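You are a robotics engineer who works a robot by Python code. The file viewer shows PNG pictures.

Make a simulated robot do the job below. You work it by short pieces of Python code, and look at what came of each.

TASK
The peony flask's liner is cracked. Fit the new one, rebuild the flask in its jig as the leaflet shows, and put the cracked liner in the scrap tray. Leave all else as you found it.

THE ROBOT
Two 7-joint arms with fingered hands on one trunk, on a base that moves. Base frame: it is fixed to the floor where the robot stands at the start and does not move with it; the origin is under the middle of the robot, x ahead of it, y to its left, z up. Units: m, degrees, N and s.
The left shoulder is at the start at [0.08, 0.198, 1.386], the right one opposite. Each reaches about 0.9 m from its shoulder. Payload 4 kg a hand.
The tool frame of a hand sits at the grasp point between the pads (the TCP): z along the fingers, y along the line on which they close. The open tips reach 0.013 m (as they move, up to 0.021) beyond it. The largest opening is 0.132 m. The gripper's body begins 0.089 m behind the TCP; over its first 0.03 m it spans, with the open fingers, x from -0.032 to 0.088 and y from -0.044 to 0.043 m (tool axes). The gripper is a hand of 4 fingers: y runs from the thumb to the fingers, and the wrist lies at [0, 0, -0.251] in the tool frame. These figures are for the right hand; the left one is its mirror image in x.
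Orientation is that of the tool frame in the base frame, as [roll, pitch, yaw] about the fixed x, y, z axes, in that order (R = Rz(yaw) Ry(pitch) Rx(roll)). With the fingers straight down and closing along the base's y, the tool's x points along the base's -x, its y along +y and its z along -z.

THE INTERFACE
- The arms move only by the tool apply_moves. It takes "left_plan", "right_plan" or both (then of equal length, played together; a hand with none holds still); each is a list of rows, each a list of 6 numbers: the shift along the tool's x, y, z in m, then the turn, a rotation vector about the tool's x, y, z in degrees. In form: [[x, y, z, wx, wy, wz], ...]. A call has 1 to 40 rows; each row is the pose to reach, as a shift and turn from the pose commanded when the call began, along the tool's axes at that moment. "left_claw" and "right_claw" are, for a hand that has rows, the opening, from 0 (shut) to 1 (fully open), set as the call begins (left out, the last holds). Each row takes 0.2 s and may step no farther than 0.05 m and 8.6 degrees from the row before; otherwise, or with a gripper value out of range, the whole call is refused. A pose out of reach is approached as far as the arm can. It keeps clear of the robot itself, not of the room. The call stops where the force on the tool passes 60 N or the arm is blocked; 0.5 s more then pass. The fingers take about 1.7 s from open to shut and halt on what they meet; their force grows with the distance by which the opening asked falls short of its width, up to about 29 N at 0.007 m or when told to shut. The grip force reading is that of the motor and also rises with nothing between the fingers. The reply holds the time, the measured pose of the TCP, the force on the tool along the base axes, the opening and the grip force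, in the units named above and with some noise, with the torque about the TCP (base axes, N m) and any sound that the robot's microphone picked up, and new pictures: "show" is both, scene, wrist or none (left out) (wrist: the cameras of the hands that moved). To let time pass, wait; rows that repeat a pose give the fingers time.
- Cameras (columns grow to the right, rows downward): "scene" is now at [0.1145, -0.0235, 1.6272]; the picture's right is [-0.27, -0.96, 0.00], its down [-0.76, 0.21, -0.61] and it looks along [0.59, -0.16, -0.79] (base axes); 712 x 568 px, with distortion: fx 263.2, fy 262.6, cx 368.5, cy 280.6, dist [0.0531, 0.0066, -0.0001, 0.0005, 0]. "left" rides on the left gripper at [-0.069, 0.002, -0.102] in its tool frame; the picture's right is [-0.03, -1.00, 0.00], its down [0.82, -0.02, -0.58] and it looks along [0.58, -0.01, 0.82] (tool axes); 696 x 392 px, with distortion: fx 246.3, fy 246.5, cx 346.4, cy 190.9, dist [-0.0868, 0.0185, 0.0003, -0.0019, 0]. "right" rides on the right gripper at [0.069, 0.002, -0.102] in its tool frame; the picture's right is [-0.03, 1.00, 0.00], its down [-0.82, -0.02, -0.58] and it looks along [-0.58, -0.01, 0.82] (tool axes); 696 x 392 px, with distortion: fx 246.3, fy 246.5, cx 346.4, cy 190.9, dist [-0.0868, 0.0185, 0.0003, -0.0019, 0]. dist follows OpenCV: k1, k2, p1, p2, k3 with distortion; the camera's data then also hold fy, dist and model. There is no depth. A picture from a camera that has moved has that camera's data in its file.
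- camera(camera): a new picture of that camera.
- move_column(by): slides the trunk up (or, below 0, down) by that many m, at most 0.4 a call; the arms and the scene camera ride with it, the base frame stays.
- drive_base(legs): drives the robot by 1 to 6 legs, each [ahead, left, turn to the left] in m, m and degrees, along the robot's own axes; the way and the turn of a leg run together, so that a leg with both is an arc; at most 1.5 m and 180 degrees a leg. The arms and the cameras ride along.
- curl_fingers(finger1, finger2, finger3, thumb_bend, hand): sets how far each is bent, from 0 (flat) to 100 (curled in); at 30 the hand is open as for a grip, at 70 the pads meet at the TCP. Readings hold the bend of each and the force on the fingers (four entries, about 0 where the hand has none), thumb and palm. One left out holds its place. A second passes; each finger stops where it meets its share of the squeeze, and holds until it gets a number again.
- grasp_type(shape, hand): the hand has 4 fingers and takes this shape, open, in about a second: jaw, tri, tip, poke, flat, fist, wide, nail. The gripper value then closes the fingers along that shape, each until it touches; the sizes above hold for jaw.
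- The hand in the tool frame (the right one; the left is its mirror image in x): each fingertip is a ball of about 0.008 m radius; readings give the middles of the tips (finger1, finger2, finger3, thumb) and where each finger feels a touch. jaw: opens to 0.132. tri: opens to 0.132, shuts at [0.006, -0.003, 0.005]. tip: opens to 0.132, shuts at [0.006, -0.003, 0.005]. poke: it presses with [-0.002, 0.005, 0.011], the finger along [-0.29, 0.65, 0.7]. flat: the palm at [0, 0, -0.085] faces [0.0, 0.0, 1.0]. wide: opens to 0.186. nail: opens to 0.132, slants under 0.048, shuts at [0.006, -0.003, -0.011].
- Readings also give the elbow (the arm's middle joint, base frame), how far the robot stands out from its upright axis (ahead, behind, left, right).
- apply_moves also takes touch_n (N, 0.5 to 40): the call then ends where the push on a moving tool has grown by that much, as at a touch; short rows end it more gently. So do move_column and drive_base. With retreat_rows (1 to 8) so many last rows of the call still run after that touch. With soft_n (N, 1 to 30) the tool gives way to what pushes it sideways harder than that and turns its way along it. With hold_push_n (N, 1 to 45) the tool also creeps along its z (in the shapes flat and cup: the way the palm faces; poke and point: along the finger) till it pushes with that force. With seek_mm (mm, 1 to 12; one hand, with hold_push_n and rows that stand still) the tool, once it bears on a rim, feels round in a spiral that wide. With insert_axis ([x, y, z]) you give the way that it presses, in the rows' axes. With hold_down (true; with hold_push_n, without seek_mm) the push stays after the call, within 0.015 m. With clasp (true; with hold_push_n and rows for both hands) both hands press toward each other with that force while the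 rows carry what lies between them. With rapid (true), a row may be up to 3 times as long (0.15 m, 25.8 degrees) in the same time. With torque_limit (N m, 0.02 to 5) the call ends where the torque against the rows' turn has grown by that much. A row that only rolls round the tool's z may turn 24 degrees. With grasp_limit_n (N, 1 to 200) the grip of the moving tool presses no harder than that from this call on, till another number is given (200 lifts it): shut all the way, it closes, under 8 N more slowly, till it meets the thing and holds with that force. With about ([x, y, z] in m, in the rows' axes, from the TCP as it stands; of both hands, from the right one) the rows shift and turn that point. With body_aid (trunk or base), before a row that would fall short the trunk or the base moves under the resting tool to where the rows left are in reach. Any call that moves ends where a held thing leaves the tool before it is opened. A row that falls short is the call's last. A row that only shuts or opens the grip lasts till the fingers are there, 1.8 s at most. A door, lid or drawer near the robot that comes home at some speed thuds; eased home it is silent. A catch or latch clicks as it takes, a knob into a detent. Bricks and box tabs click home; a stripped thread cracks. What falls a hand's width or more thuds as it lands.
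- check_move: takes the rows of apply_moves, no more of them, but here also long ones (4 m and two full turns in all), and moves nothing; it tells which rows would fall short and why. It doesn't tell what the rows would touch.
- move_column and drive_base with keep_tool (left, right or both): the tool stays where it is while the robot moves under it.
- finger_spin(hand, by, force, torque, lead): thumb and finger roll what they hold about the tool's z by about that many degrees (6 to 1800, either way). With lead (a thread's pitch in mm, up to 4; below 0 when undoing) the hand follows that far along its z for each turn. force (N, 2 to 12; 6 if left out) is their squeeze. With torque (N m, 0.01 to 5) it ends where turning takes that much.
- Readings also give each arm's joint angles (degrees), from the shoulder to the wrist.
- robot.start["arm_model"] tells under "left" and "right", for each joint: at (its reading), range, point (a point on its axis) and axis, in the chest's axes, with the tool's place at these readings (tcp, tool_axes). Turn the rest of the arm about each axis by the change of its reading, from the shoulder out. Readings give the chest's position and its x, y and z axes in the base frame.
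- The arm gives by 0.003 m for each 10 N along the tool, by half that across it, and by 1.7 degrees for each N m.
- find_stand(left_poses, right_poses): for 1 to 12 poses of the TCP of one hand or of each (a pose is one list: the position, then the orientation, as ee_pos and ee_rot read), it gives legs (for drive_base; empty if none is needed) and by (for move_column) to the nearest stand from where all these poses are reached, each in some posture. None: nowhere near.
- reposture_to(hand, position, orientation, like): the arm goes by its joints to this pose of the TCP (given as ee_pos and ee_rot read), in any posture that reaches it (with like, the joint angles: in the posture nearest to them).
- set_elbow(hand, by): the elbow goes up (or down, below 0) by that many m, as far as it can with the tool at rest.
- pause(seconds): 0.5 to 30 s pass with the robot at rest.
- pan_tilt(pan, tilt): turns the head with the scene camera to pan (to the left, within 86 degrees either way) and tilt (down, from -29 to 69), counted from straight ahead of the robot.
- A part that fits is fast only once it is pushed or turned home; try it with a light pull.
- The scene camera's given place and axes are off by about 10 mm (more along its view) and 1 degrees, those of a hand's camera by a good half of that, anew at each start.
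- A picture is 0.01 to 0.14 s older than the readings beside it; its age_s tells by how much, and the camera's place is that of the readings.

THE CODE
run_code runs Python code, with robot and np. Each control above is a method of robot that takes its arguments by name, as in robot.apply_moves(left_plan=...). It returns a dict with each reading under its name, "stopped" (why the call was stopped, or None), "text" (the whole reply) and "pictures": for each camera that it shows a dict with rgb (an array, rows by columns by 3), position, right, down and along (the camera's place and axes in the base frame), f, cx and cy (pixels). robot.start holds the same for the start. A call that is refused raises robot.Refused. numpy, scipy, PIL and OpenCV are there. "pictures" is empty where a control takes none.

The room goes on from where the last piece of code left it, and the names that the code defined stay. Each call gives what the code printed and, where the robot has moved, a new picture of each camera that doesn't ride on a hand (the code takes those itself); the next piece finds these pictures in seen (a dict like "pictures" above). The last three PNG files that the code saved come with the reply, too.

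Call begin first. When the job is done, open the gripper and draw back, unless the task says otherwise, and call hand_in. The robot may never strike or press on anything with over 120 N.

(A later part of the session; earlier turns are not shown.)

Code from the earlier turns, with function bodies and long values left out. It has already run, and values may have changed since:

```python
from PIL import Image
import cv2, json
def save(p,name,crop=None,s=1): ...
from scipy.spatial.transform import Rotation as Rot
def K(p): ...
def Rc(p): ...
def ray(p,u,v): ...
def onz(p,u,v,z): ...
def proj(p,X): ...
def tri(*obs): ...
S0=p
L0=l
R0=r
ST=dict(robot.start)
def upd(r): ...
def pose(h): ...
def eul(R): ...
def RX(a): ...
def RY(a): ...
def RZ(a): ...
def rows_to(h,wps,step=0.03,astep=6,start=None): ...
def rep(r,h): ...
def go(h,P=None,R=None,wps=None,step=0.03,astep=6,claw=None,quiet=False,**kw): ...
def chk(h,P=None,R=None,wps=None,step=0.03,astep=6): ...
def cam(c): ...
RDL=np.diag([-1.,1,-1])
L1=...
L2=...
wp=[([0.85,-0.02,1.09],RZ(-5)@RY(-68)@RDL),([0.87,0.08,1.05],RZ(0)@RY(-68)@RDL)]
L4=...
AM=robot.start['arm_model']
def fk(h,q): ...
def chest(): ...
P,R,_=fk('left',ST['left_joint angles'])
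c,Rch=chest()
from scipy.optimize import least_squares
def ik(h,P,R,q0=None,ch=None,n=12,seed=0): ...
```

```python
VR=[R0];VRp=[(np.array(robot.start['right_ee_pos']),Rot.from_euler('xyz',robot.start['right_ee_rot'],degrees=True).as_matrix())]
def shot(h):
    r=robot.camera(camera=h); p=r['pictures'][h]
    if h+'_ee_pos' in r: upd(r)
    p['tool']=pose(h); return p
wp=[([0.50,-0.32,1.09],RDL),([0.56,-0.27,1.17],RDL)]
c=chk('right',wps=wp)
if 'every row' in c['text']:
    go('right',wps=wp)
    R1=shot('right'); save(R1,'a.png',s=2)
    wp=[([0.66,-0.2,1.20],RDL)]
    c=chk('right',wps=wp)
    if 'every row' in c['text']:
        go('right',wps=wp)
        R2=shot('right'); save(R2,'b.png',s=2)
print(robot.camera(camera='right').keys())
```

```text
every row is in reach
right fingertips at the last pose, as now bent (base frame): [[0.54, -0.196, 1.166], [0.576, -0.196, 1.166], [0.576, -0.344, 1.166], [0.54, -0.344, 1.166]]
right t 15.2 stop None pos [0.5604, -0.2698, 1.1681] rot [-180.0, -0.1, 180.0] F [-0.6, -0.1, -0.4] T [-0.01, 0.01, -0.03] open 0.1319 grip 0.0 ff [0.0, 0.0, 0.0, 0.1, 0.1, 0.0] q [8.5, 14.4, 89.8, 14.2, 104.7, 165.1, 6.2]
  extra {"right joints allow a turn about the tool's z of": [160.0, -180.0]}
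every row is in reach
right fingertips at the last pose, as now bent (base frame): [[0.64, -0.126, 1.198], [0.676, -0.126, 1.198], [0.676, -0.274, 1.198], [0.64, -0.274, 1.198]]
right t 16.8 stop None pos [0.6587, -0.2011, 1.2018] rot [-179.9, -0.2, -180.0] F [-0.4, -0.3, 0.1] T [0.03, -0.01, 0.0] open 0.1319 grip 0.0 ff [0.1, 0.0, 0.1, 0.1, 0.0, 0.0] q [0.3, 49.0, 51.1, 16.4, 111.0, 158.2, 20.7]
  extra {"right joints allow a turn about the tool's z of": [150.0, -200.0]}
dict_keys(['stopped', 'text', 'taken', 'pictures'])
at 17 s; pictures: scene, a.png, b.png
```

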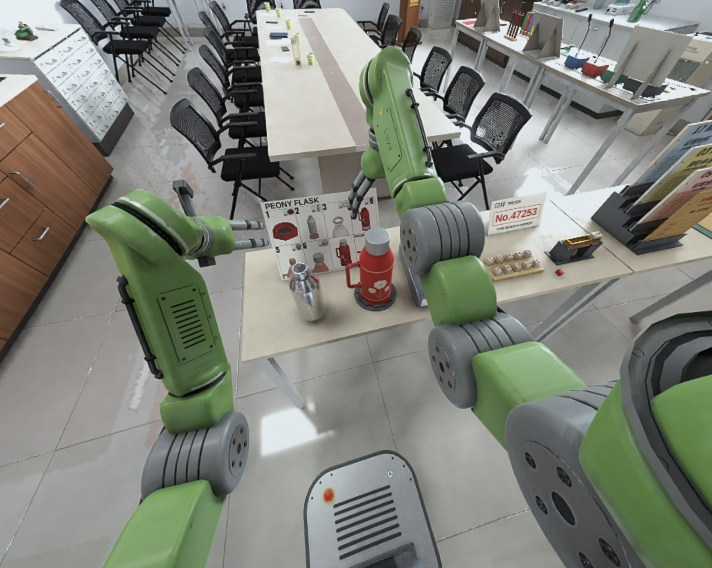

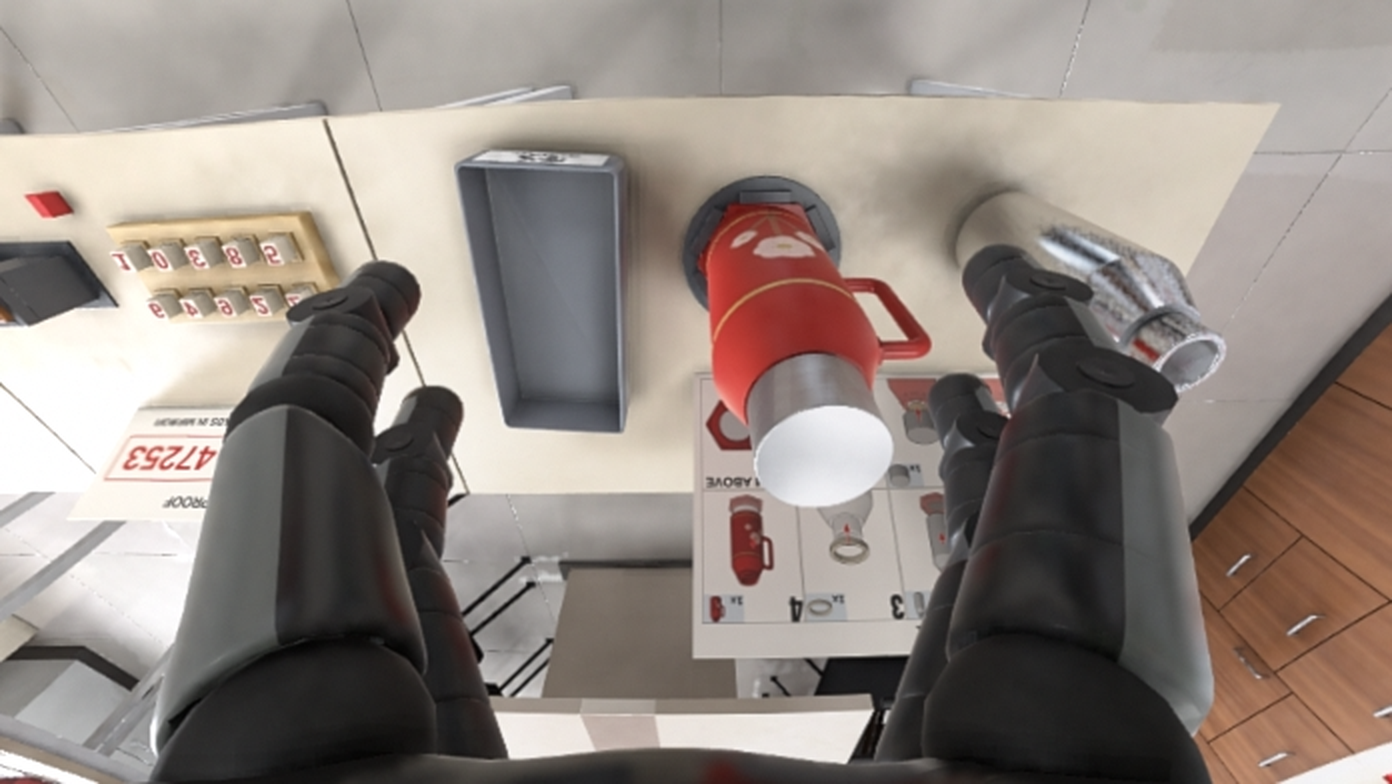

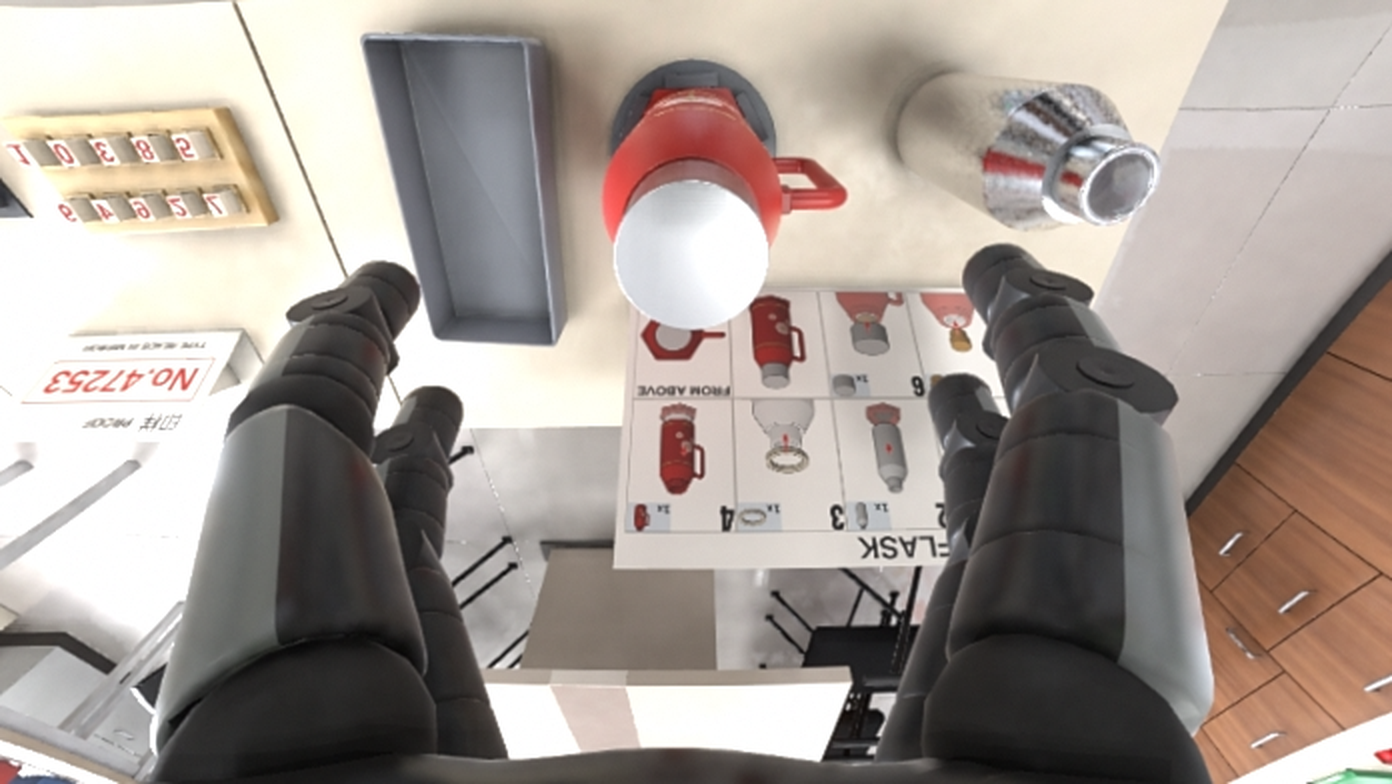

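```python
def D(yaw): return RZ(yaw)@RDL
VR=[R1,R2]
for P,y in [([0.66,-0.2,1.19],-60),([0.66,-0.2,1.18],-120),([0.66,-0.15,1.19],-60),([0.66,-0.12,1.19],0),([0.66,-0.2,1.19],60),([0.66,-0.2,1.18],120),([0.66,-0.2,1.18],180)]:
    r=go('right',P,D(y),astep=8,quiet=True); 
    r=upd(robot.pause(seconds=0.5)); rep(r,'right')
    VR.append(shot('right'))
print(ST['chest position'],ST['trunk travel left (down, up)'])
def mosaic(ps,name,n=2,s=1):
    h,w=ps[0]['rgb'].shape[:2]; m=(len(ps)+n-1)//n
    im=Image.new('RGB',(w*n,h*m))
    for i,p in enumerate(ps): im.paste(Image.fromarray(p['rgb']),(w*(i%n),h*(i//n)))
    im.resize((int(im.width*s),int(im.height*s)),Image.LANCZOS).save(name)
mosaic(VR[2:],'a.png')
```

```text
right t 20.1 stop None pos [0.6592, -0.1995, 1.1897] rot [179.9, 0.2, 119.9] F [0.0, 0.3, 0.9] T [-0.02, -0.03, 0.0] open 0.1319 grip 0.1 ff [0.0, 0.0, 0.1, 0.0, 0.1, 0.0] q [0.2, 46.2, 50.6, 19.5, 112.9, 156.1, 82.7]
  extra {'left_mean force': [-0.5, 0.06, -0.15], 'right_mean force': [-0.09, -0.13, 0.17]}
right t 22.5 stop None pos [0.6611, -0.1995, 1.1802] rot [-179.8, -0.1, 60.1] F [0.4, -0.3, 0.4] T [0.0, 0.02, -0.01] open 0.1319 grip 0.2 ff [0.0, 0.0, 0.1, 0.0, 0.0, 0.1] q [0.3, 46.4, 41.1, 31.0, 105.0, 165.1, 134.4]
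  extra {'left_mean force': [0.22, 0.11, 0.15], 'right_mean force': [0.06, 0.18, 0.29]}
right t 25.1 stop None pos [0.6596, -0.1485, 1.1919] rot [179.8, -0.1, 120.0] F [0.2, -1.0, -0.5] T [0.01, -0.02, -0.01] open 0.1319 grip 0.1 ff [0.0, 0.0, 0.1, 0.0, 0.1, 0.1] q [-4.7, 46.6, 49.3, 19.8, 114.6, 154.4, 89.3]
  extra {'left_mean force': [-0.17, -0.15, -0.16], 'right_mean force': [-0.24, -0.03, 0.32]}
right t 27.7 stop None pos [0.6595, -0.1212, 1.19] rot [179.9, 0.2, -179.8] F [0.1, -0.2, -0.4] T [0.01, 0.0, 0.01] open 0.1319 grip 0.0 ff [0.1, 0.1, 0.0, 0.0, 0.0, 0.0] q [-7.5, 48.3, 52.4, 12.1, 120.4, 147.4, 37.8]
  extra {'left_mean force': [0.07, 0.03, -0.36], 'right_mean force': [-0.21, 0.31, 0.07]}
right t 30.2 stop None pos [0.6602, -0.199, 1.1893] rot [-179.9, -0.2, -120.1] F [0.5, -0.5, 0.2] T [0.0, 0.03, -0.03] open 0.1319 grip 0.0 ff [0.1, 0.0, 0.1, 0.0, 0.1, 0.0] q [0.0, 48.6, 54.7, 9.5, 119.2, 148.2, -30.4]
  extra {'left_mean force': [-0.1, 0.06, 0.19], 'right_mean force': [-0.01, 0.01, -0.21]}
right t 32.8 stop None pos [0.6592, -0.2019, 1.1795] rot [-179.9, -0.1, -60.0] F [1.3, 0.2, -0.6] T [0.0, 0.02, -0.04] open 0.1319 grip 0.1 ff [0.0, 0.1, 0.0, 0.0, 0.0, 0.0] q [0.4, 48.0, 55.1, 10.2, 119.0, 148.9, -91.2]
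  extra {'left_mean force': [0.1, 0.45, 0.26], 'right_mean force': [0.2, -0.17, 0.12]}
right t 35.2 stop None pos [0.6592, -0.1997, 1.1806] rot [180.0, 0.3, 0.0] F [0.0, 0.5, 0.8] T [-0.01, -0.03, 0.01] open 0.1319 grip 0.1 ff [0.0, 0.0, 0.1, 0.1, 0.0, 0.0] q [0.2, 50.5, 56.2, 5.2, 120.9, 146.5, -149.2]
  extra {'left_mean force': [0.11, 0.06, -0.22], 'right_mean force': [0.44, 0.24, 0.42]}
[0.0045, 0.0001, 1.3778] [-0.787, 0.053]
at 35 s; pictures: scene, a.png
```

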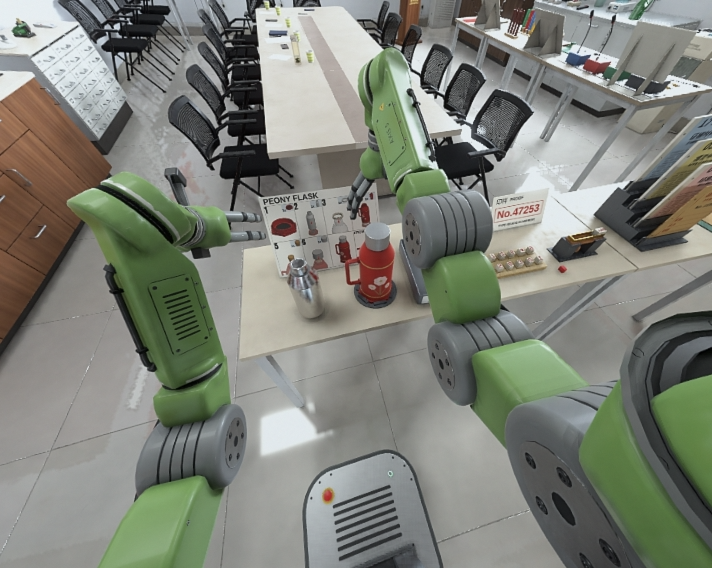

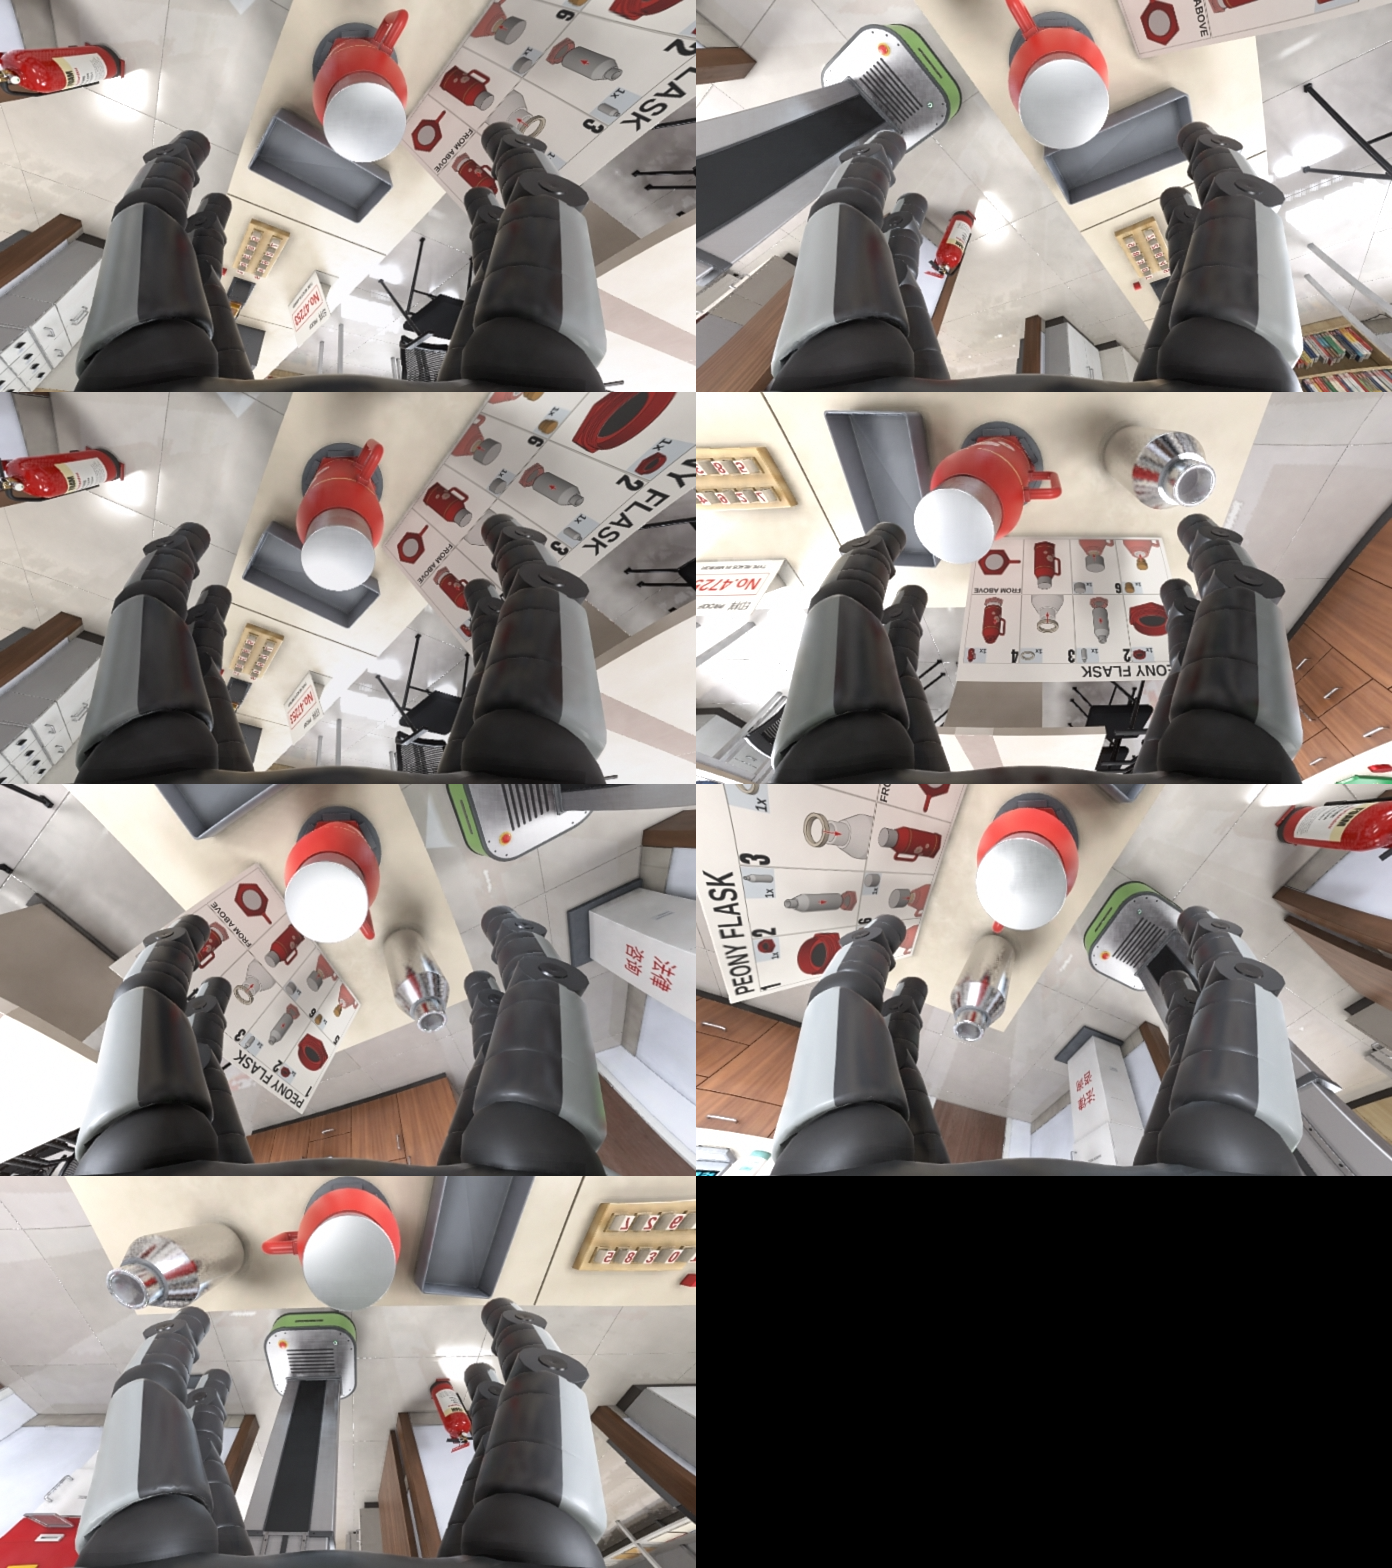

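```python
from scipy.sparse import lil_matrix
import time
L5=shot('left'); S2=cam('scene')
views=[('right',v) for v in [R0]+VR]+[('left',v) for v in (L0,L1,L2,L4,L5)]+[('scene',S0),('scene',S2)]
sift=cv2.SIFT_create(4000,contrastThreshold=0.02)
hm=np.full((392,696),255,np.uint8)
cv2.fillPoly(hm,[np.array([(60,392),(105,200),(140,140),(190,115),(222,135),(218,180),(242,195),(245,300),(270,360),(430,360),(455,290),(455,185),(478,170),(475,125),(505,112),(555,135),(597,190),(625,392)])],0)
def feats(c,p):
    g=cv2.cvtColor(p['rgb'],cv2.COLOR_RGB2GRAY); g=cv2.resize(g,None,fx=2,fy=2,interpolation=cv2.INTER_CUBIC)
    m=cv2.resize(hm,None,fx=2,fy=2,interpolation=cv2.INTER_NEAREST) if c!='scene' else None
    k,d=sift.detectAndCompute(g,m); uv=(np.array([x.pt for x in k])-0.25+0.5)/2-0.5
    n=cv2.undistortPointsIter(uv[:,None,:],K(p),np.array(p['dist'],float),None,None,(3,100,1e-9))[:,0]
    d=np.sqrt(d/d.sum(1,keepdims=True))
    return uv,n,d.astype(np.float32)
FE=[feats(*v) for v in views]
bf=cv2.BFMatcher()
def hom(n): 
    d=np.c_[n,np.ones(len(n))]; return d/np.linalg.norm(d,axis=1,keepdims=True)
pairs=[]
for i in range(len(views)):
  for j in range(i+1,len(views)):
    pi,pj=views[i][1],views[j][1]; b=np.array(pj['position'])-pi['position']
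    if np.linalg.norm(b)<0.03: continue
    ms=[m for m,n in bf.knnMatch(FE[i][2],FE[j][2],k=2) if m.distance<0.75*n.distance]
    if not ms: continue
    a=np.array([m.queryIdx for m in ms]);c=np.array([m.trainIdx for m in ms])
    di=hom(FE[i][1][a])@Rc(pi).T;dj=hom(FE[j][1][c])@Rc(pj).T
    nn=np.cross(b,di);nn/=np.linalg.norm(nn,axis=1,keepdims=True);e=np.abs((nn*dj).sum(1))
    ok=e<0.05
    if ok.sum()>=8: pairs.append((i,j,a[ok],c[ok]))
print([(i,j,len(a)) for i,j,a,c in pairs])
CI={'right':0,'left':1,'scene':2}
def poses(x):
    out=[]
    for k,(c,p) in enumerate(views):
        m=x[6*CI[c]:6*CI[c]+6];e=x[18+6*k:24+6*k];R=Rc(p)
        out.append((np.array(p['position'])+R@(m[:3]+e[:3]),R@Rot.from_rotvec(m[3:]+e[3:]).as_matrix()))
    return out
sig=np.r_[[.006]*3,[.01]*3,[.006]*3,[.01]*3,[.012]*3,[.02]*3,np.tile([.0008]*3+[.0025]*3,len(views))]
def res(x,sc):
    ps=poses(x);o=[]
    for i,j,a,c in pairs:
        di=hom(FE[i][1][a])@ps[i][1].T;dj=hom(FE[j][1][c])@ps[j][1].T;b=ps[j][0]-ps[i][0]
        n1=np.cross(b,di);n2=np.cross(b,dj);e=(n1*dj).sum(1)/np.sqrt((n1**2).sum(1)+(n2**2).sum(1))*246
        o.append(e)
    e=np.concatenate(o); 
    if sc is None: return e
    return np.r_[np.sign(e)*np.sqrt(np.log1p((e/sc)**2))*0.8,x/sig]
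x=np.zeros(len(sig));t=time.time()
print(np.median(np.abs(res(x,None))))
for sc in (3,1,0.4):
    s=least_squares(res,x,args=(sc,),x_scale=sig,max_nfev=12);x=s.x;print(sc,np.median(np.abs(res(x,None))),time.time()-t)
cov=np.linalg.inv(s.jac.T@s.jac);sd=np.sqrt(np.diag(cov))
for c,k in CI.items(): print(c,x[6*k:6*k+3]*1000,np.degrees(x[6*k+3:6*k+6]),'sd',sd[6*k:6*k+3]*1000,np.degrees(sd[6*k+3:6*k+6]))
E=x[18:].reshape(-1,6);print(np.c_[E[:,:3]*1000,np.degrees(E[:,3:])])
XB=x
```

```text
[(0, 1, 34), (0, 2, 17), (0, 6, 13), (0, 13, 9), (1, 2, 222), (1, 3, 42), (1, 5, 34), (1, 6, 144), (1, 7, 32), (1, 8, 23), (1, 11, 44), (1, 12, 39), (1, 13, 34), (1, 14, 31), (1, 15, 47), (1, 16, 30), (2, 3, 117), (2, 4, 9), (2, 5, 134), (2, 6, 454), (2, 7, 132), (2, 8, 71), (2, 9, 10), (2, 11, 113), (2, 12, 147), (2, 13, 52), (2, 14, 75), (2, 15, 91), (2, 16, 63), (3, 4, 65), (3, 5, 539), (3, 6, 136), (3, 7, 89), (3, 8, 65), (3, 9, 14), (3, 11, 68), (3, 12, 153), (3, 13, 16), (3, 14, 41), (3, 15, 31), (3, 16, 26), (4, 5, 40), (4, 7, 39), (4, 8, 41), (4, 9, 73), (4, 10, 24), (4, 12, 12), (4, 14, 24), (5, 6, 191), (5, 7, 95), (5, 8, 69), (5, 9, 16), (5, 11, 106), (5, 12, 199), (5, 13, 39), (5, 14, 59), (5, 15, 36), (5, 16, 41), (6, 7, 195), (6, 8, 92), (6, 11, 232), (6, 12, 218), (6, 13, 112), (6, 14, 137), (6, 15, 86), (6, 16, 85), (7, 8, 191), (7, 9, 26), (7, 10, 18), (7, 11, 103), (7, 12, 79), (7, 13, 47), (7, 14, 76), (7, 15, 51), (7, 16, 74), (8, 9, 61), (8, 10, 18), (8, 11, 76), (8, 12, 70), (8, 13, 46), (8, 14, 74), (8, 15, 18), (8, 16, 27), (9, 10, 60), (9, 14, 8), (10, 14, 16), (11, 12, 174), (11, 13, 183), (11, 14, 137), (11, 15, 61), (11, 16, 92), (12, 13, 132), (12, 14, 103), (12, 15, 39), (12, 16, 51), (13, 14, 104), (13, 15, 34), (13, 16, 41), (14, 15, 33), (14, 16, 39)]
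1.1084929079871222
3 0.1658119344711054 26.502398252487183
1 0.1401904372254459 57.78365421295166
0.4 0.1341817607386382 88.35806798934937
right [1.1547 4.0662 2.1288] [ 0.5308 -0.3694  0.0826] sd [0.3449 0.7724 1.0203] [0.0531 0.0747 0.0972]
left [-2.741   1.3277 -0.0981] [-0.8089 -0.0349  0.3825] sd [0.8888 0.8413 1.0353] [0.0814 0.0835 0.1068]
scene [ 5.3084  7.6174 15.8262] [ 0.0887 -0.5763 -0.6993] sd [1.4349 1.4357 2.216 ] [0.1164 0.129  0.1332]
[[-0.0857 -0.0211  0.4526  0.1    -0.0702 -0.0016]
 [ 0.3959 -0.3286 -0.3014  0.028  -0.0565 -0.0626]
 [ 0.0086 -0.2645  0.3837  0.0006 -0.0774  0.0483]
 [ 0.0988 -0.2867 -0.876  -0.0625  0.0744 -0.0321]
 [ 0.1387  0.1061  0.0461  0.0352  0.0229  0.0359]
 [ 0.4927 -0.5843  1.6306  0.0159 -0.0246  0.0838]
 [-0.4327  0.5004 -0.9571 -0.0251  0.1241 -0.0177]
 [-0.0339 -0.1064  0.7256  0.0797  0.0001 -0.0468]
 [-0.2768 -0.2756 -1.5326 -0.1134 -0.0426  0.0401]
 [-0.2861  1.3317  0.4661 -0.0253  0.0269 -0.0423]
 [ 0.0997  0.0167 -0.2237 -0.0493  0.0589 -0.0158]
 [-0.3288 -0.3011 -0.454   0.0309 -0.0789  0.0795]
 [-0.355   0.3302  0.6113 -0.0091  0.0027 -0.0049]
 [ 0.4064 -0.1138  0.4044 -0.0125  0.0668 -0.0207]
 [ 0.1289  0.0907 -0.3397 -0.0106 -0.0517 -0.0142]
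 [-0.0652  0.1067 -0.0352  0.007  -0.0007  0.0001]
 [ 0.0888 -0.0729  0.1055 -0.0057 -0.0083 -0.011 ]]
at 35 s; pictures: none, as the robot has not moved
```

```python
def fix(p,c,e=None):
    m=XB[6*CI[c]:6*CI[c]+6].copy()
    if e is not None: m=m+e
    R=Rc(p);q=dict(p);q['position']=np.array(p['position'])+R@m[:3];R=R@Rot.from_rotvec(m[3:]).as_matrix()
    q['right'],q['down'],q['along']=R.T;return q
FV=[fix(p,c,XB[18+6*k:24+6*k]) for k,(c,p) in enumerate(views)]
def shot(h):
    p=fix(robot.camera(camera=h)['pictures'][h],h)
    if h!='scene': p['tool']=pose(h)
    return p
TH=np.linspace(0,2*np.pi,90,endpoint=False)
def circ(c,th=TH): return np.c_[c[0]+c[3]*np.cos(th),c[1]+c[3]*np.sin(th),np.full(len(th),c[2])]
def overlay(p,curves,center=None,half=70,s=6,pts=(),crop=None):
    if crop is None:
        u,v=proj(p,center)[0]; crop=(int(u-half),int(v-half),int(u+half),int(v+half))
    im=np.array(Image.fromarray(p['rgb']).crop(crop).resize(((crop[2]-crop[0])*s,(crop[3]-crop[1])*s),Image.BICUBIC))
    cols=[(0,255,0),(0,255,255),(255,0,255),(0,0,255),(255,255,0)]
    for i,cv_ in enumerate(curves):
        uv=(proj(p,cv_)-crop[:2]+0.5)*s-0.5
        for a in uv: 
            if np.all(np.abs(a)<1e4): cv2.circle(im,(int(round(a[0])),int(round(a[1]))),1,cols[i%5],-1)
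    return im
def tile(ims,name,n=3):
    h=max(i.shape[0] for i in ims);w=max(i.shape[1] for i in ims);m=(len(ims)+n-1)//n
    o=np.zeros((h*m,w*min(n,len(ims)),3),np.uint8)
    for k,i in enumerate(ims): o[h*(k//n):h*(k//n)+i.shape[0],w*(k%n):w*(k%n)+i.shape[1]]=i
    Image.fromarray(o).save(name)
from scipy.ndimage import map_coordinates,gaussian_filter
def edges_on(p,c,w=4,th=TH):
    uv=proj(p,circ(c,th));uv2=proj(p,circ(c,th+0.01));t=uv2-uv;t/=np.linalg.norm(t,axis=1,keepdims=True);n=np.c_[t[:,1],-t[:,0]]
    s=np.arange(-w,w+.01,0.25);P=uv[:,None]+n[:,None]*s[None,:,None]
    im=p['rgb'].astype(float)
    prof=np.stack([map_coordinates(im[...,k],[P[...,1],P[...,0]],order=1,mode='nearest') for k in range(3)],-1)
    g=np.linalg.norm(prof[:,4:]-prof[:,:-4],axis=-1);g=gaussian_filter(g,(0,1));k=g.argmax(1)
    e=uv+n*s[2:-2][k][:,None];ok=(g.max(1)>10)&(e[:,0]>2)&(e[:,1]>2)&(e[:,0]<im.shape[1]-3)&(e[:,1]<im.shape[0]-3)
    return e[ok],n[ok],th[ok]
def fitcirc(ps,c,ws=(6,3,2),free=(0,1,2,3)):
    c=np.array(c,float);free=list(free)
    for w in ws:
        ob=[(p,)+edges_on(p,c,w) for p in ps]
        def f(y):
            cc=c.copy();cc[free]=y
            return np.concatenate([((proj(p,circ(cc,th))-e)*n).sum(1) for p,e,n,th in ob if len(th)])
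        s=least_squares(f,c[free],loss='cauchy',f_scale=0.5,x_scale=1e-3);c[free]=s.x
    print('circle',c,'med',np.median(np.abs(s.fun)),len(s.fun));return c
X,e=tri((FV[1],824/2,456/2),(FV[2],691/2,254/2),(FV[9],348,1262-1176));print(X,e)
cup=fitcirc(FV[1:10],[*X,0.036],ws=(6,4,3,2))
X,e=tri((FV[1],1192/2,361/2),(FV[2],1120/2,184/2),(FV[10],786/2,143/2));print(X,e)
lin=fitcirc([FV[i] for i in(1,2,6,7,8,9,10)],[*X,0.022],ws=(3,2))
jig=fitcirc([FV[i] for i in(0,1,2,3,5,6,10)],[cup[0],cup[1],0.785,0.08],ws=(6,4,3,2))
tile([overlay(FV[i],[circ(cup),circ(jig)],[cup[0],cup[1],0.98],half=90,s=3) for i in(1,2,6)]+[overlay(FV[i],[circ(lin)],lin[:3],half=45,s=6) for i in(2,9,10)],'a.png')
```

```text
[ 0.6807 -0.2011  1.0755] [0.001, 0.0017, 0.0009]
circle [ 0.6802 -0.2022  1.0801  0.0368] med 0.25859924042810833 808
[0.6579 0.0422 1.0279] [0.0017, 0.0007, 0.0021]
circle [0.658  0.0422 1.0282 0.0188] med 0.5905852758969101 618
circle [ 0.6807 -0.202   0.7804  0.0824] med 0.2505835227827059 411
at 35 s; pictures: a.png
```

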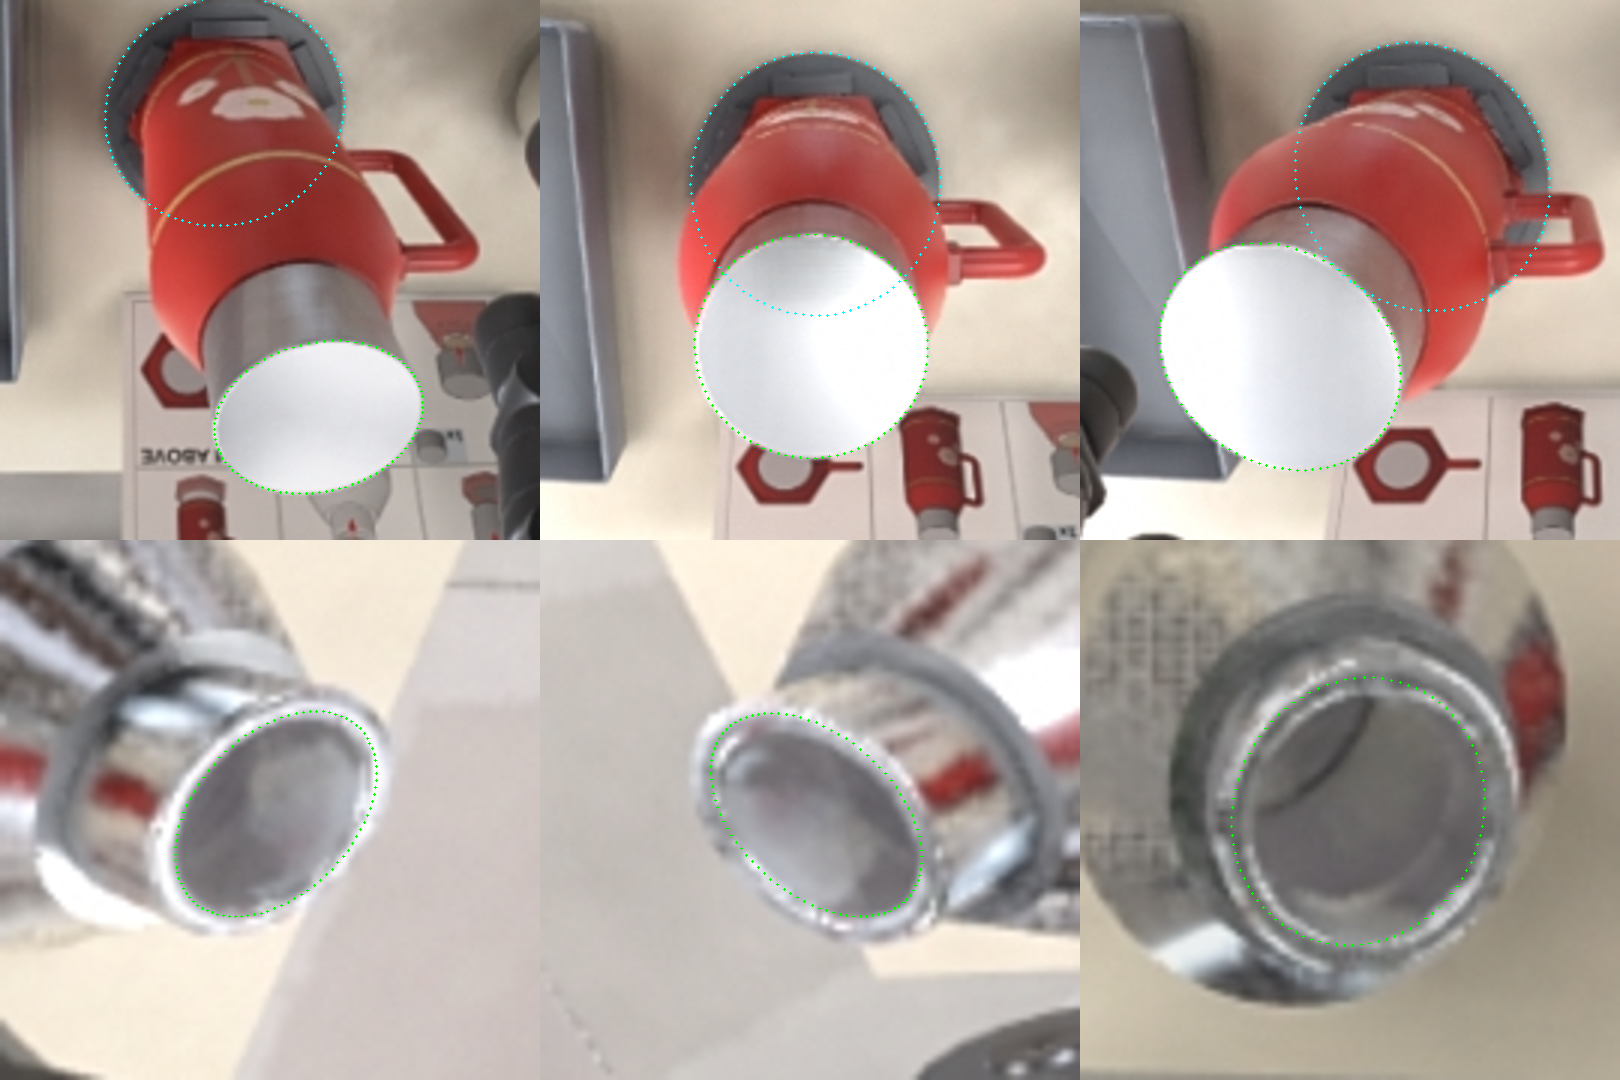

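```python
FC=np.array([0.6804,-0.2021])
q0=np.array([0.3, 49.0, 51.1, 16.4, 111.0, 158.2, 20.7])
for d in (0.46,0.50,0.53,0.56,0.59,0.62):
    row=[]
    for dz in (-0.65,-0.55,-0.45,-0.35,-0.25,-0.2,-0.15,-0.1,-0.05,0):
        e=ik('right',[0.077+d,-0.197,1.386+dz],RDL,q0=q0,ch=(np.array([0,0,1.386]),np.eye(3)))[0][0]
        row.append('%5.2f%s'%(dz,'+' if e<0.05 else '.'))
    print(d,' '.join(row))
# tray corners (rim)
for a,b in [((457,165),(362,37)),((621,170),(527,42)),((622,431),(555,345)),((508,427),(436,339))]:
    print(tri((FV[1],a[0]/2,a[1]/2),(FV[2],b[0]/2,b[1]/2)))
print('table corner',tri((FV[1],1280/2,103/2),(FV[0],1362/2,389/2),(FV[10],488/2,229/2)))
print('handle top outer',tri((FV[1],922/2,345/2),(FV[2],840/2,196/2)),'handle low',tri((FV[1],880/2,286/2),(FV[2],805/2,165/2)))
Rl=RZ(-40)@RY(-90)@RDL
chk('left',wps=[([0.52,0.10,1.15],RZ(-20)@RY(-70)@RDL),([0.50,0.0,1.04],Rl)])
```

```text
0.46 -0.65+ -0.55+ -0.45+ -0.35+ -0.25. -0.20. -0.15. -0.10. -0.05.  0.00.
0.5 -0.65+ -0.55+ -0.45+ -0.35+ -0.25+ -0.20+ -0.15. -0.10. -0.05.  0.00.
0.53 -0.65. -0.55+ -0.45+ -0.35+ -0.25+ -0.20+ -0.15. -0.10. -0.05.  0.00.
0.56 -0.65. -0.55+ -0.45+ -0.35+ -0.25+ -0.20+ -0.15+ -0.10. -0.05.  0.00.
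0.59 -0.65. -0.55. -0.45+ -0.35+ -0.25+ -0.20+ -0.15+ -0.10+ -0.05.  0.00+
0.62 -0.65. -0.55. -0.45. -0.35+ -0.25+ -0.20+ -0.15+ -0.10+ -0.05.  0.00.
(array([ 0.5682, -0.4664,  0.84  ]), [0.0003, 0.0003])
(array([ 0.5801, -0.3305,  0.8386]), [0.0017, 0.0017])
(array([ 0.8666, -0.3607,  0.8327]), [0.0004, 0.0004])
(array([ 0.8484, -0.4882,  0.8436]), [0.0002, 0.0002])
table corner (array([0.5329, 0.2853, 0.7796]), [0.0001, 0.0003, 0.0002])
handle top outer (array([ 0.6819, -0.1013,  0.9605]), [0.0009, 0.0009]) handle low (array([ 0.6782, -0.1056,  0.8649]), [0.0013, 0.0013])
left hand would fall short: row 5, 6, 7, 8, 9, 10, 11 (row 5: joint 5 at its end (1 is at the shoulder); short by 0.005 m and 1.0 degrees; another posture of the arm reaches the last pose; with body_aid the robot looks for a place from which the rows are in reach)
left fingertips at the last pose, as now bent (base frame): [[0.552, 0.052, 1.056], [0.552, 0.052, 1.02], [0.457, -0.061, 1.02], [0.457, -0.061, 1.056]]
at 35 s; pictures: scene
```

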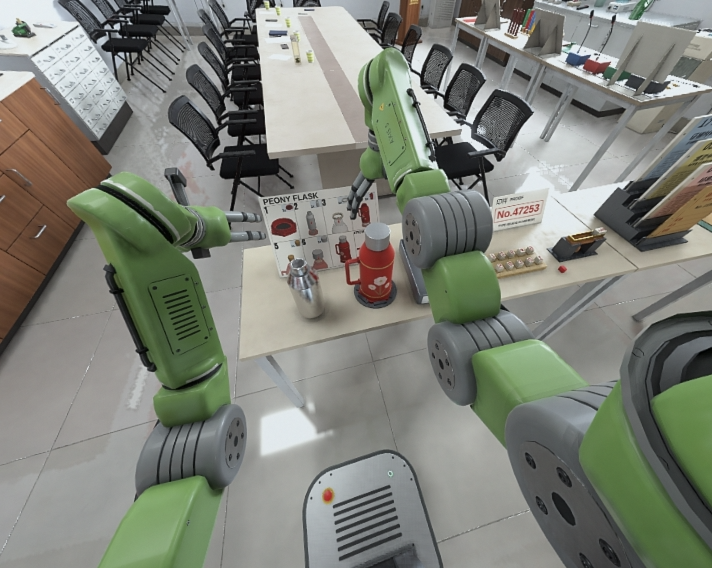

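```python
ql=np.array(ST['left_joint angles'])
for P,yw,pt in [([0.50,0.0,1.04],-40,-90),([0.52,0.02,1.04],-45,-100),([0.50,0.0,0.98],-45,-105),([0.52,0.04,1.0],-50,-100),([0.50,-0.02,1.0],-35,-105)]:
    print(P,yw,pt,ik('left',P,RZ(yw)@RY(pt)@RDL,n=10)[:4])
```

```text
[0.5, 0.0, 1.04] -40 -90 [(np.float64(0.001), array([ -9., -26.,  12., 108.,  93., -36.,  17.])), (np.float64(1.153), array([ -11.,  -13.,  -12.,  123., -116.,   35., -170.])), (np.float64(1.153), array([ -11.,  -13.,  -12.,  123., -116.,   35., -170.])), (np.float64(1.153), array([ -11.,  -13.,  -12.,  123., -116.,   35., -170.]))]
[0.52, 0.02, 1.04] -45 -100 [(np.float64(0.001), array([ -1., -18.,   9.,  96., 121., -53.,   1.])), (np.float64(6.292), array([  -7.,   -9.,  -12.,  122., -114.,   41., -170.])), (np.float64(6.292), array([  -7.,   -9.,  -12.,  122., -114.,   41., -170.])), (np.float64(6.292), array([  -7.,   -9.,  -12.,  122., -114.,   41., -170.]))]
[0.5, 0.0, 0.98] -45 -105 [(np.float64(0.001), array([ -6., -13.,   4.,  82., 144., -59., -23.])), (np.float64(7.973), array([ -28.,  -36.,   76.,    4., -162.,  -77.,  -62.])), (np.float64(10.577), array([ -16.,  -12.,  -12.,  118., -109.,   27., -170.])), (np.float64(10.577), array([ -16.,  -12.,  -12.,  118., -109.,   27., -170.]))]
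[0.52, 0.04, 1.0] -50 -100 [(np.float64(0.001), array([  6., -13.,   9.,  84., 127., -70.,   2.])), (np.float64(9.496), array([  -3.,   -8.,  -12.,  119., -117.,   49., -170.])), (np.float64(9.496), array([  -3.,   -8.,  -12.,  119., -117.,   49., -170.])), (np.float64(9.496), array([  -3.,   -8.,  -12.,  119., -117.,   49., -170.]))]
[0.5, -0.02, 1.0] -35 -105 [(np.float64(0.002), array([-20., -17.,   3.,  89., 162., -38., -52.])), (np.float64(3.154), array([ -29.,  -43.,   87.,    4., -162.,  -69.,  -69.])), (np.float64(8.031), array([ -25.,  -13.,  -12.,  118., -102.,    7., -170.])), (np.float64(8.031), array([ -25.,  -13.,  -12.,  118., -102.,    7., -170.]))]
at 35 s; pictures: none, as the robot has not moved
```

```python
wp=[([0.55,0.14,1.17],RY(-95)@RDL),([0.50,0.10,1.08],RZ(-15)@RY(-115)@RDL),([0.48,0.02,1.03],RZ(-45)@RY(-105)@RDL)]
c=chk('left',wps=wp)
if 'every row' in c['text']:
    go('left',wps=wp)
    LO=shot('left'); save(LO,'a.png',s=2)
```

```text
left hand would fall short: row 11 (row 11: the arm can't take that pose from this posture; short by 0.006 m and 1.0 degrees; another posture of the arm reaches the last pose; with body_aid the robot looks for a place from which the rows are in reach)
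left fingertips at the last pose, as now bent (base frame): [[0.533, 0.071, 1.046], [0.54, 0.064, 1.012], [0.435, -0.04, 1.011], [0.429, -0.034, 1.046]]
at 35 s; pictures: scene
```

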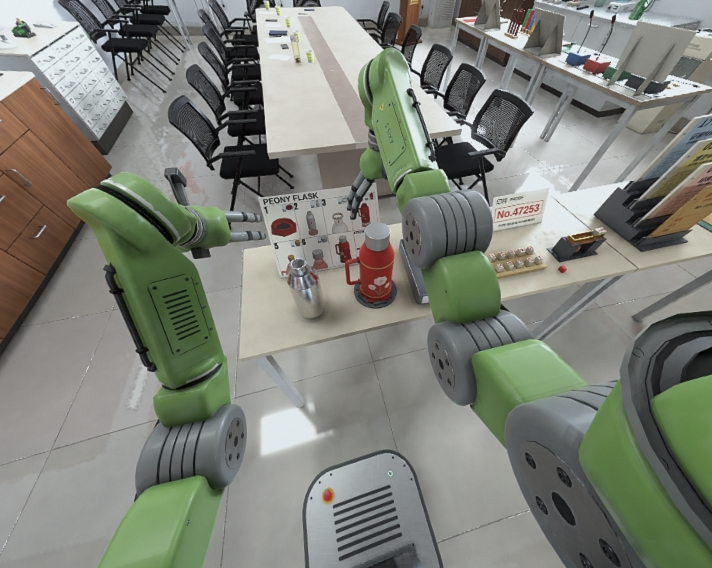

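```python
wp=[([0.55,0.14,1.17],RY(-95)@RDL),([0.50,0.10,1.08],RZ(-15)@RY(-115)@RDL),([0.48,0.02,1.03],RZ(-45)@RY(-105)@RDL)]
c=chk('left',wps=wp,astep=3.5)
if 'every row' in c['text']:
    go('left',wps=wp,astep=3.5)
    LO=shot('left'); save(LO,'a.png',s=2)
```

```text
every row is in reach
left fingertips at the last pose, as now bent (base frame): [[0.533, 0.071, 1.046], [0.54, 0.064, 1.012], [0.435, -0.04, 1.011], [0.429, -0.034, 1.046]]
left t 42.5 stop None pos [0.4788, 0.02, 1.0273] rot [0.3, 74.8, -44.5] F [-0.5, 0.2, 0.4] T [-0.02, 0.01, -0.02] open 0.1318 grip 0.0 ff [0.1, 0.0, 0.1, 0.1, 0.2, 0.0] q [-1.9, -9.8, -16.5, 107.4, -76.0, 57.2, 137.9]
  extra {"left joints allow a turn about the tool's z of": [310.0, -30.0]}
at 42 s; pictures: scene, a.png
```

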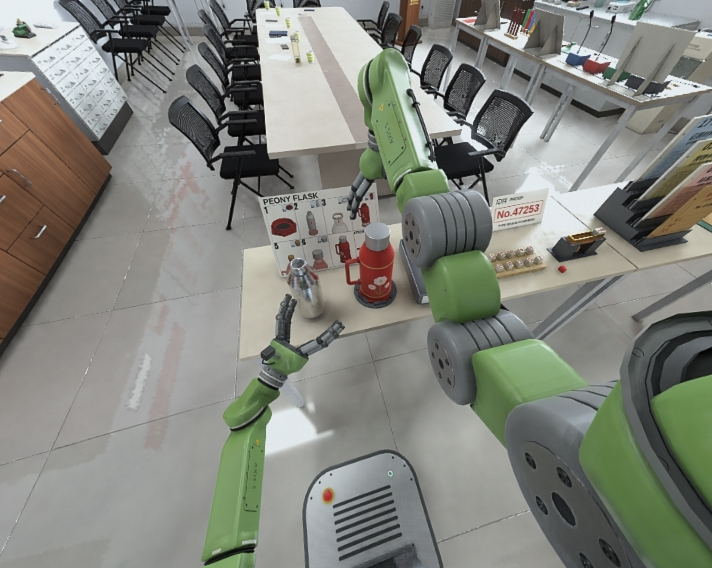

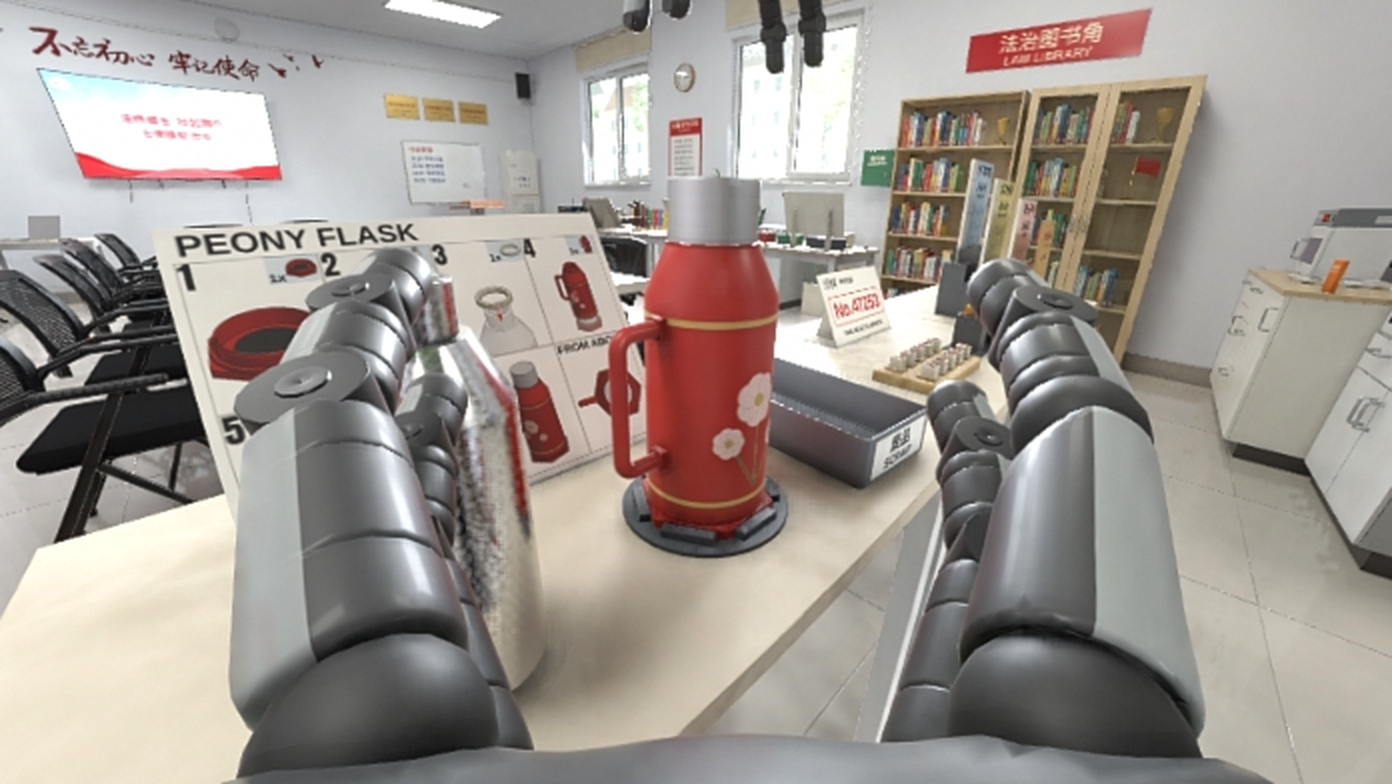

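```python
def grid_img(p,O,U,V,ur,vr,ppm,lab=(0,0),g=0.01):
    us=np.arange(ur[0],ur[1],1/ppm);vs=np.arange(vr[1],vr[0],-1/ppm)
    X=O+us[None,:,None]*U+vs[:,None,None]*V
    Y=(X-p['position'])@Rc(p);x=Y[...,0]/Y[...,2];y=Y[...,1]/Y[...,2];r2=x*x+y*y;k1,k2,p1,p2,k3=p['dist']
    f=1+k1*r2+k2*r2*r2;xd=x*f+2*p1*x*y+p2*(r2+2*x*x);yd=y*f+p1*(r2+2*y*y)+2*p2*x*y
    im=cv2.remap(np.ascontiguousarray(p['rgb']),(xd*p['f']+p['cx']).astype(np.float32),(yd*p['fy']+p['cy']).astype(np.float32),cv2.INTER_CUBIC)
    o=im.copy()
    for u in np.arange(np.ceil(ur[0]/g),ur[1]/g):
        c=int(round((u*g-ur[0])*ppm));cv2.line(o,(c,0),(c,len(vs)),(0,255,0) if u else (0,255,255),1)
        if u%2==0: cv2.putText(im,'%d'%round(u*g*1000),(c-10,12),0,0.4,(0,0,255),1);cv2.putText(o,'%d'%round(u*g*1000),(c-10,12),0,0.4,(0,0,255),1)
    for v in np.arange(np.ceil(vr[0]/g),vr[1]/g):
        c=int(round((vr[1]-v*g)*ppm));cv2.line(o,(0,c),(len(us),c),(0,255,0) if v else (0,255,255),1)
        if v%2==0: cv2.putText(im,'%d'%round(v*g*1000),(0,c+4),0,0.4,(0,0,255),1);cv2.putText(o,'%d'%round(v*g*1000),(0,c+4),0,0.4,(0,0,255),1)
    return cv2.addWeighted(im,0.7,o,0.3,0)
def side(p,c,zr=(0.76,1.10),rr=0.09,ppm=3000):
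    d=np.array([c[0],c[1],0])-p['position'];d[2]=0;d/=np.linalg.norm(d)
    return grid_img(p,np.array([c[0],c[1],0]),np.array([d[1],-d[0],0]),np.array([0,0,1.]),(-rr,rr),zr,ppm)
def top(p,c,z,rr=0.09,ppm=3000):   # right = -y, up = +x
    return grid_img(p,np.array([c[0],c[1],z]),np.array([0,-1.,0]),np.array([1.,0,0]),(-rr,rr),(-rr,rr),ppm)
NL=np.array([0.658,0.0422])
tile([side(LO,FC),side(FV[9],NL),side(FV[15],NL)],'a.png')
```

```text
at 42 s; pictures: a.png
```

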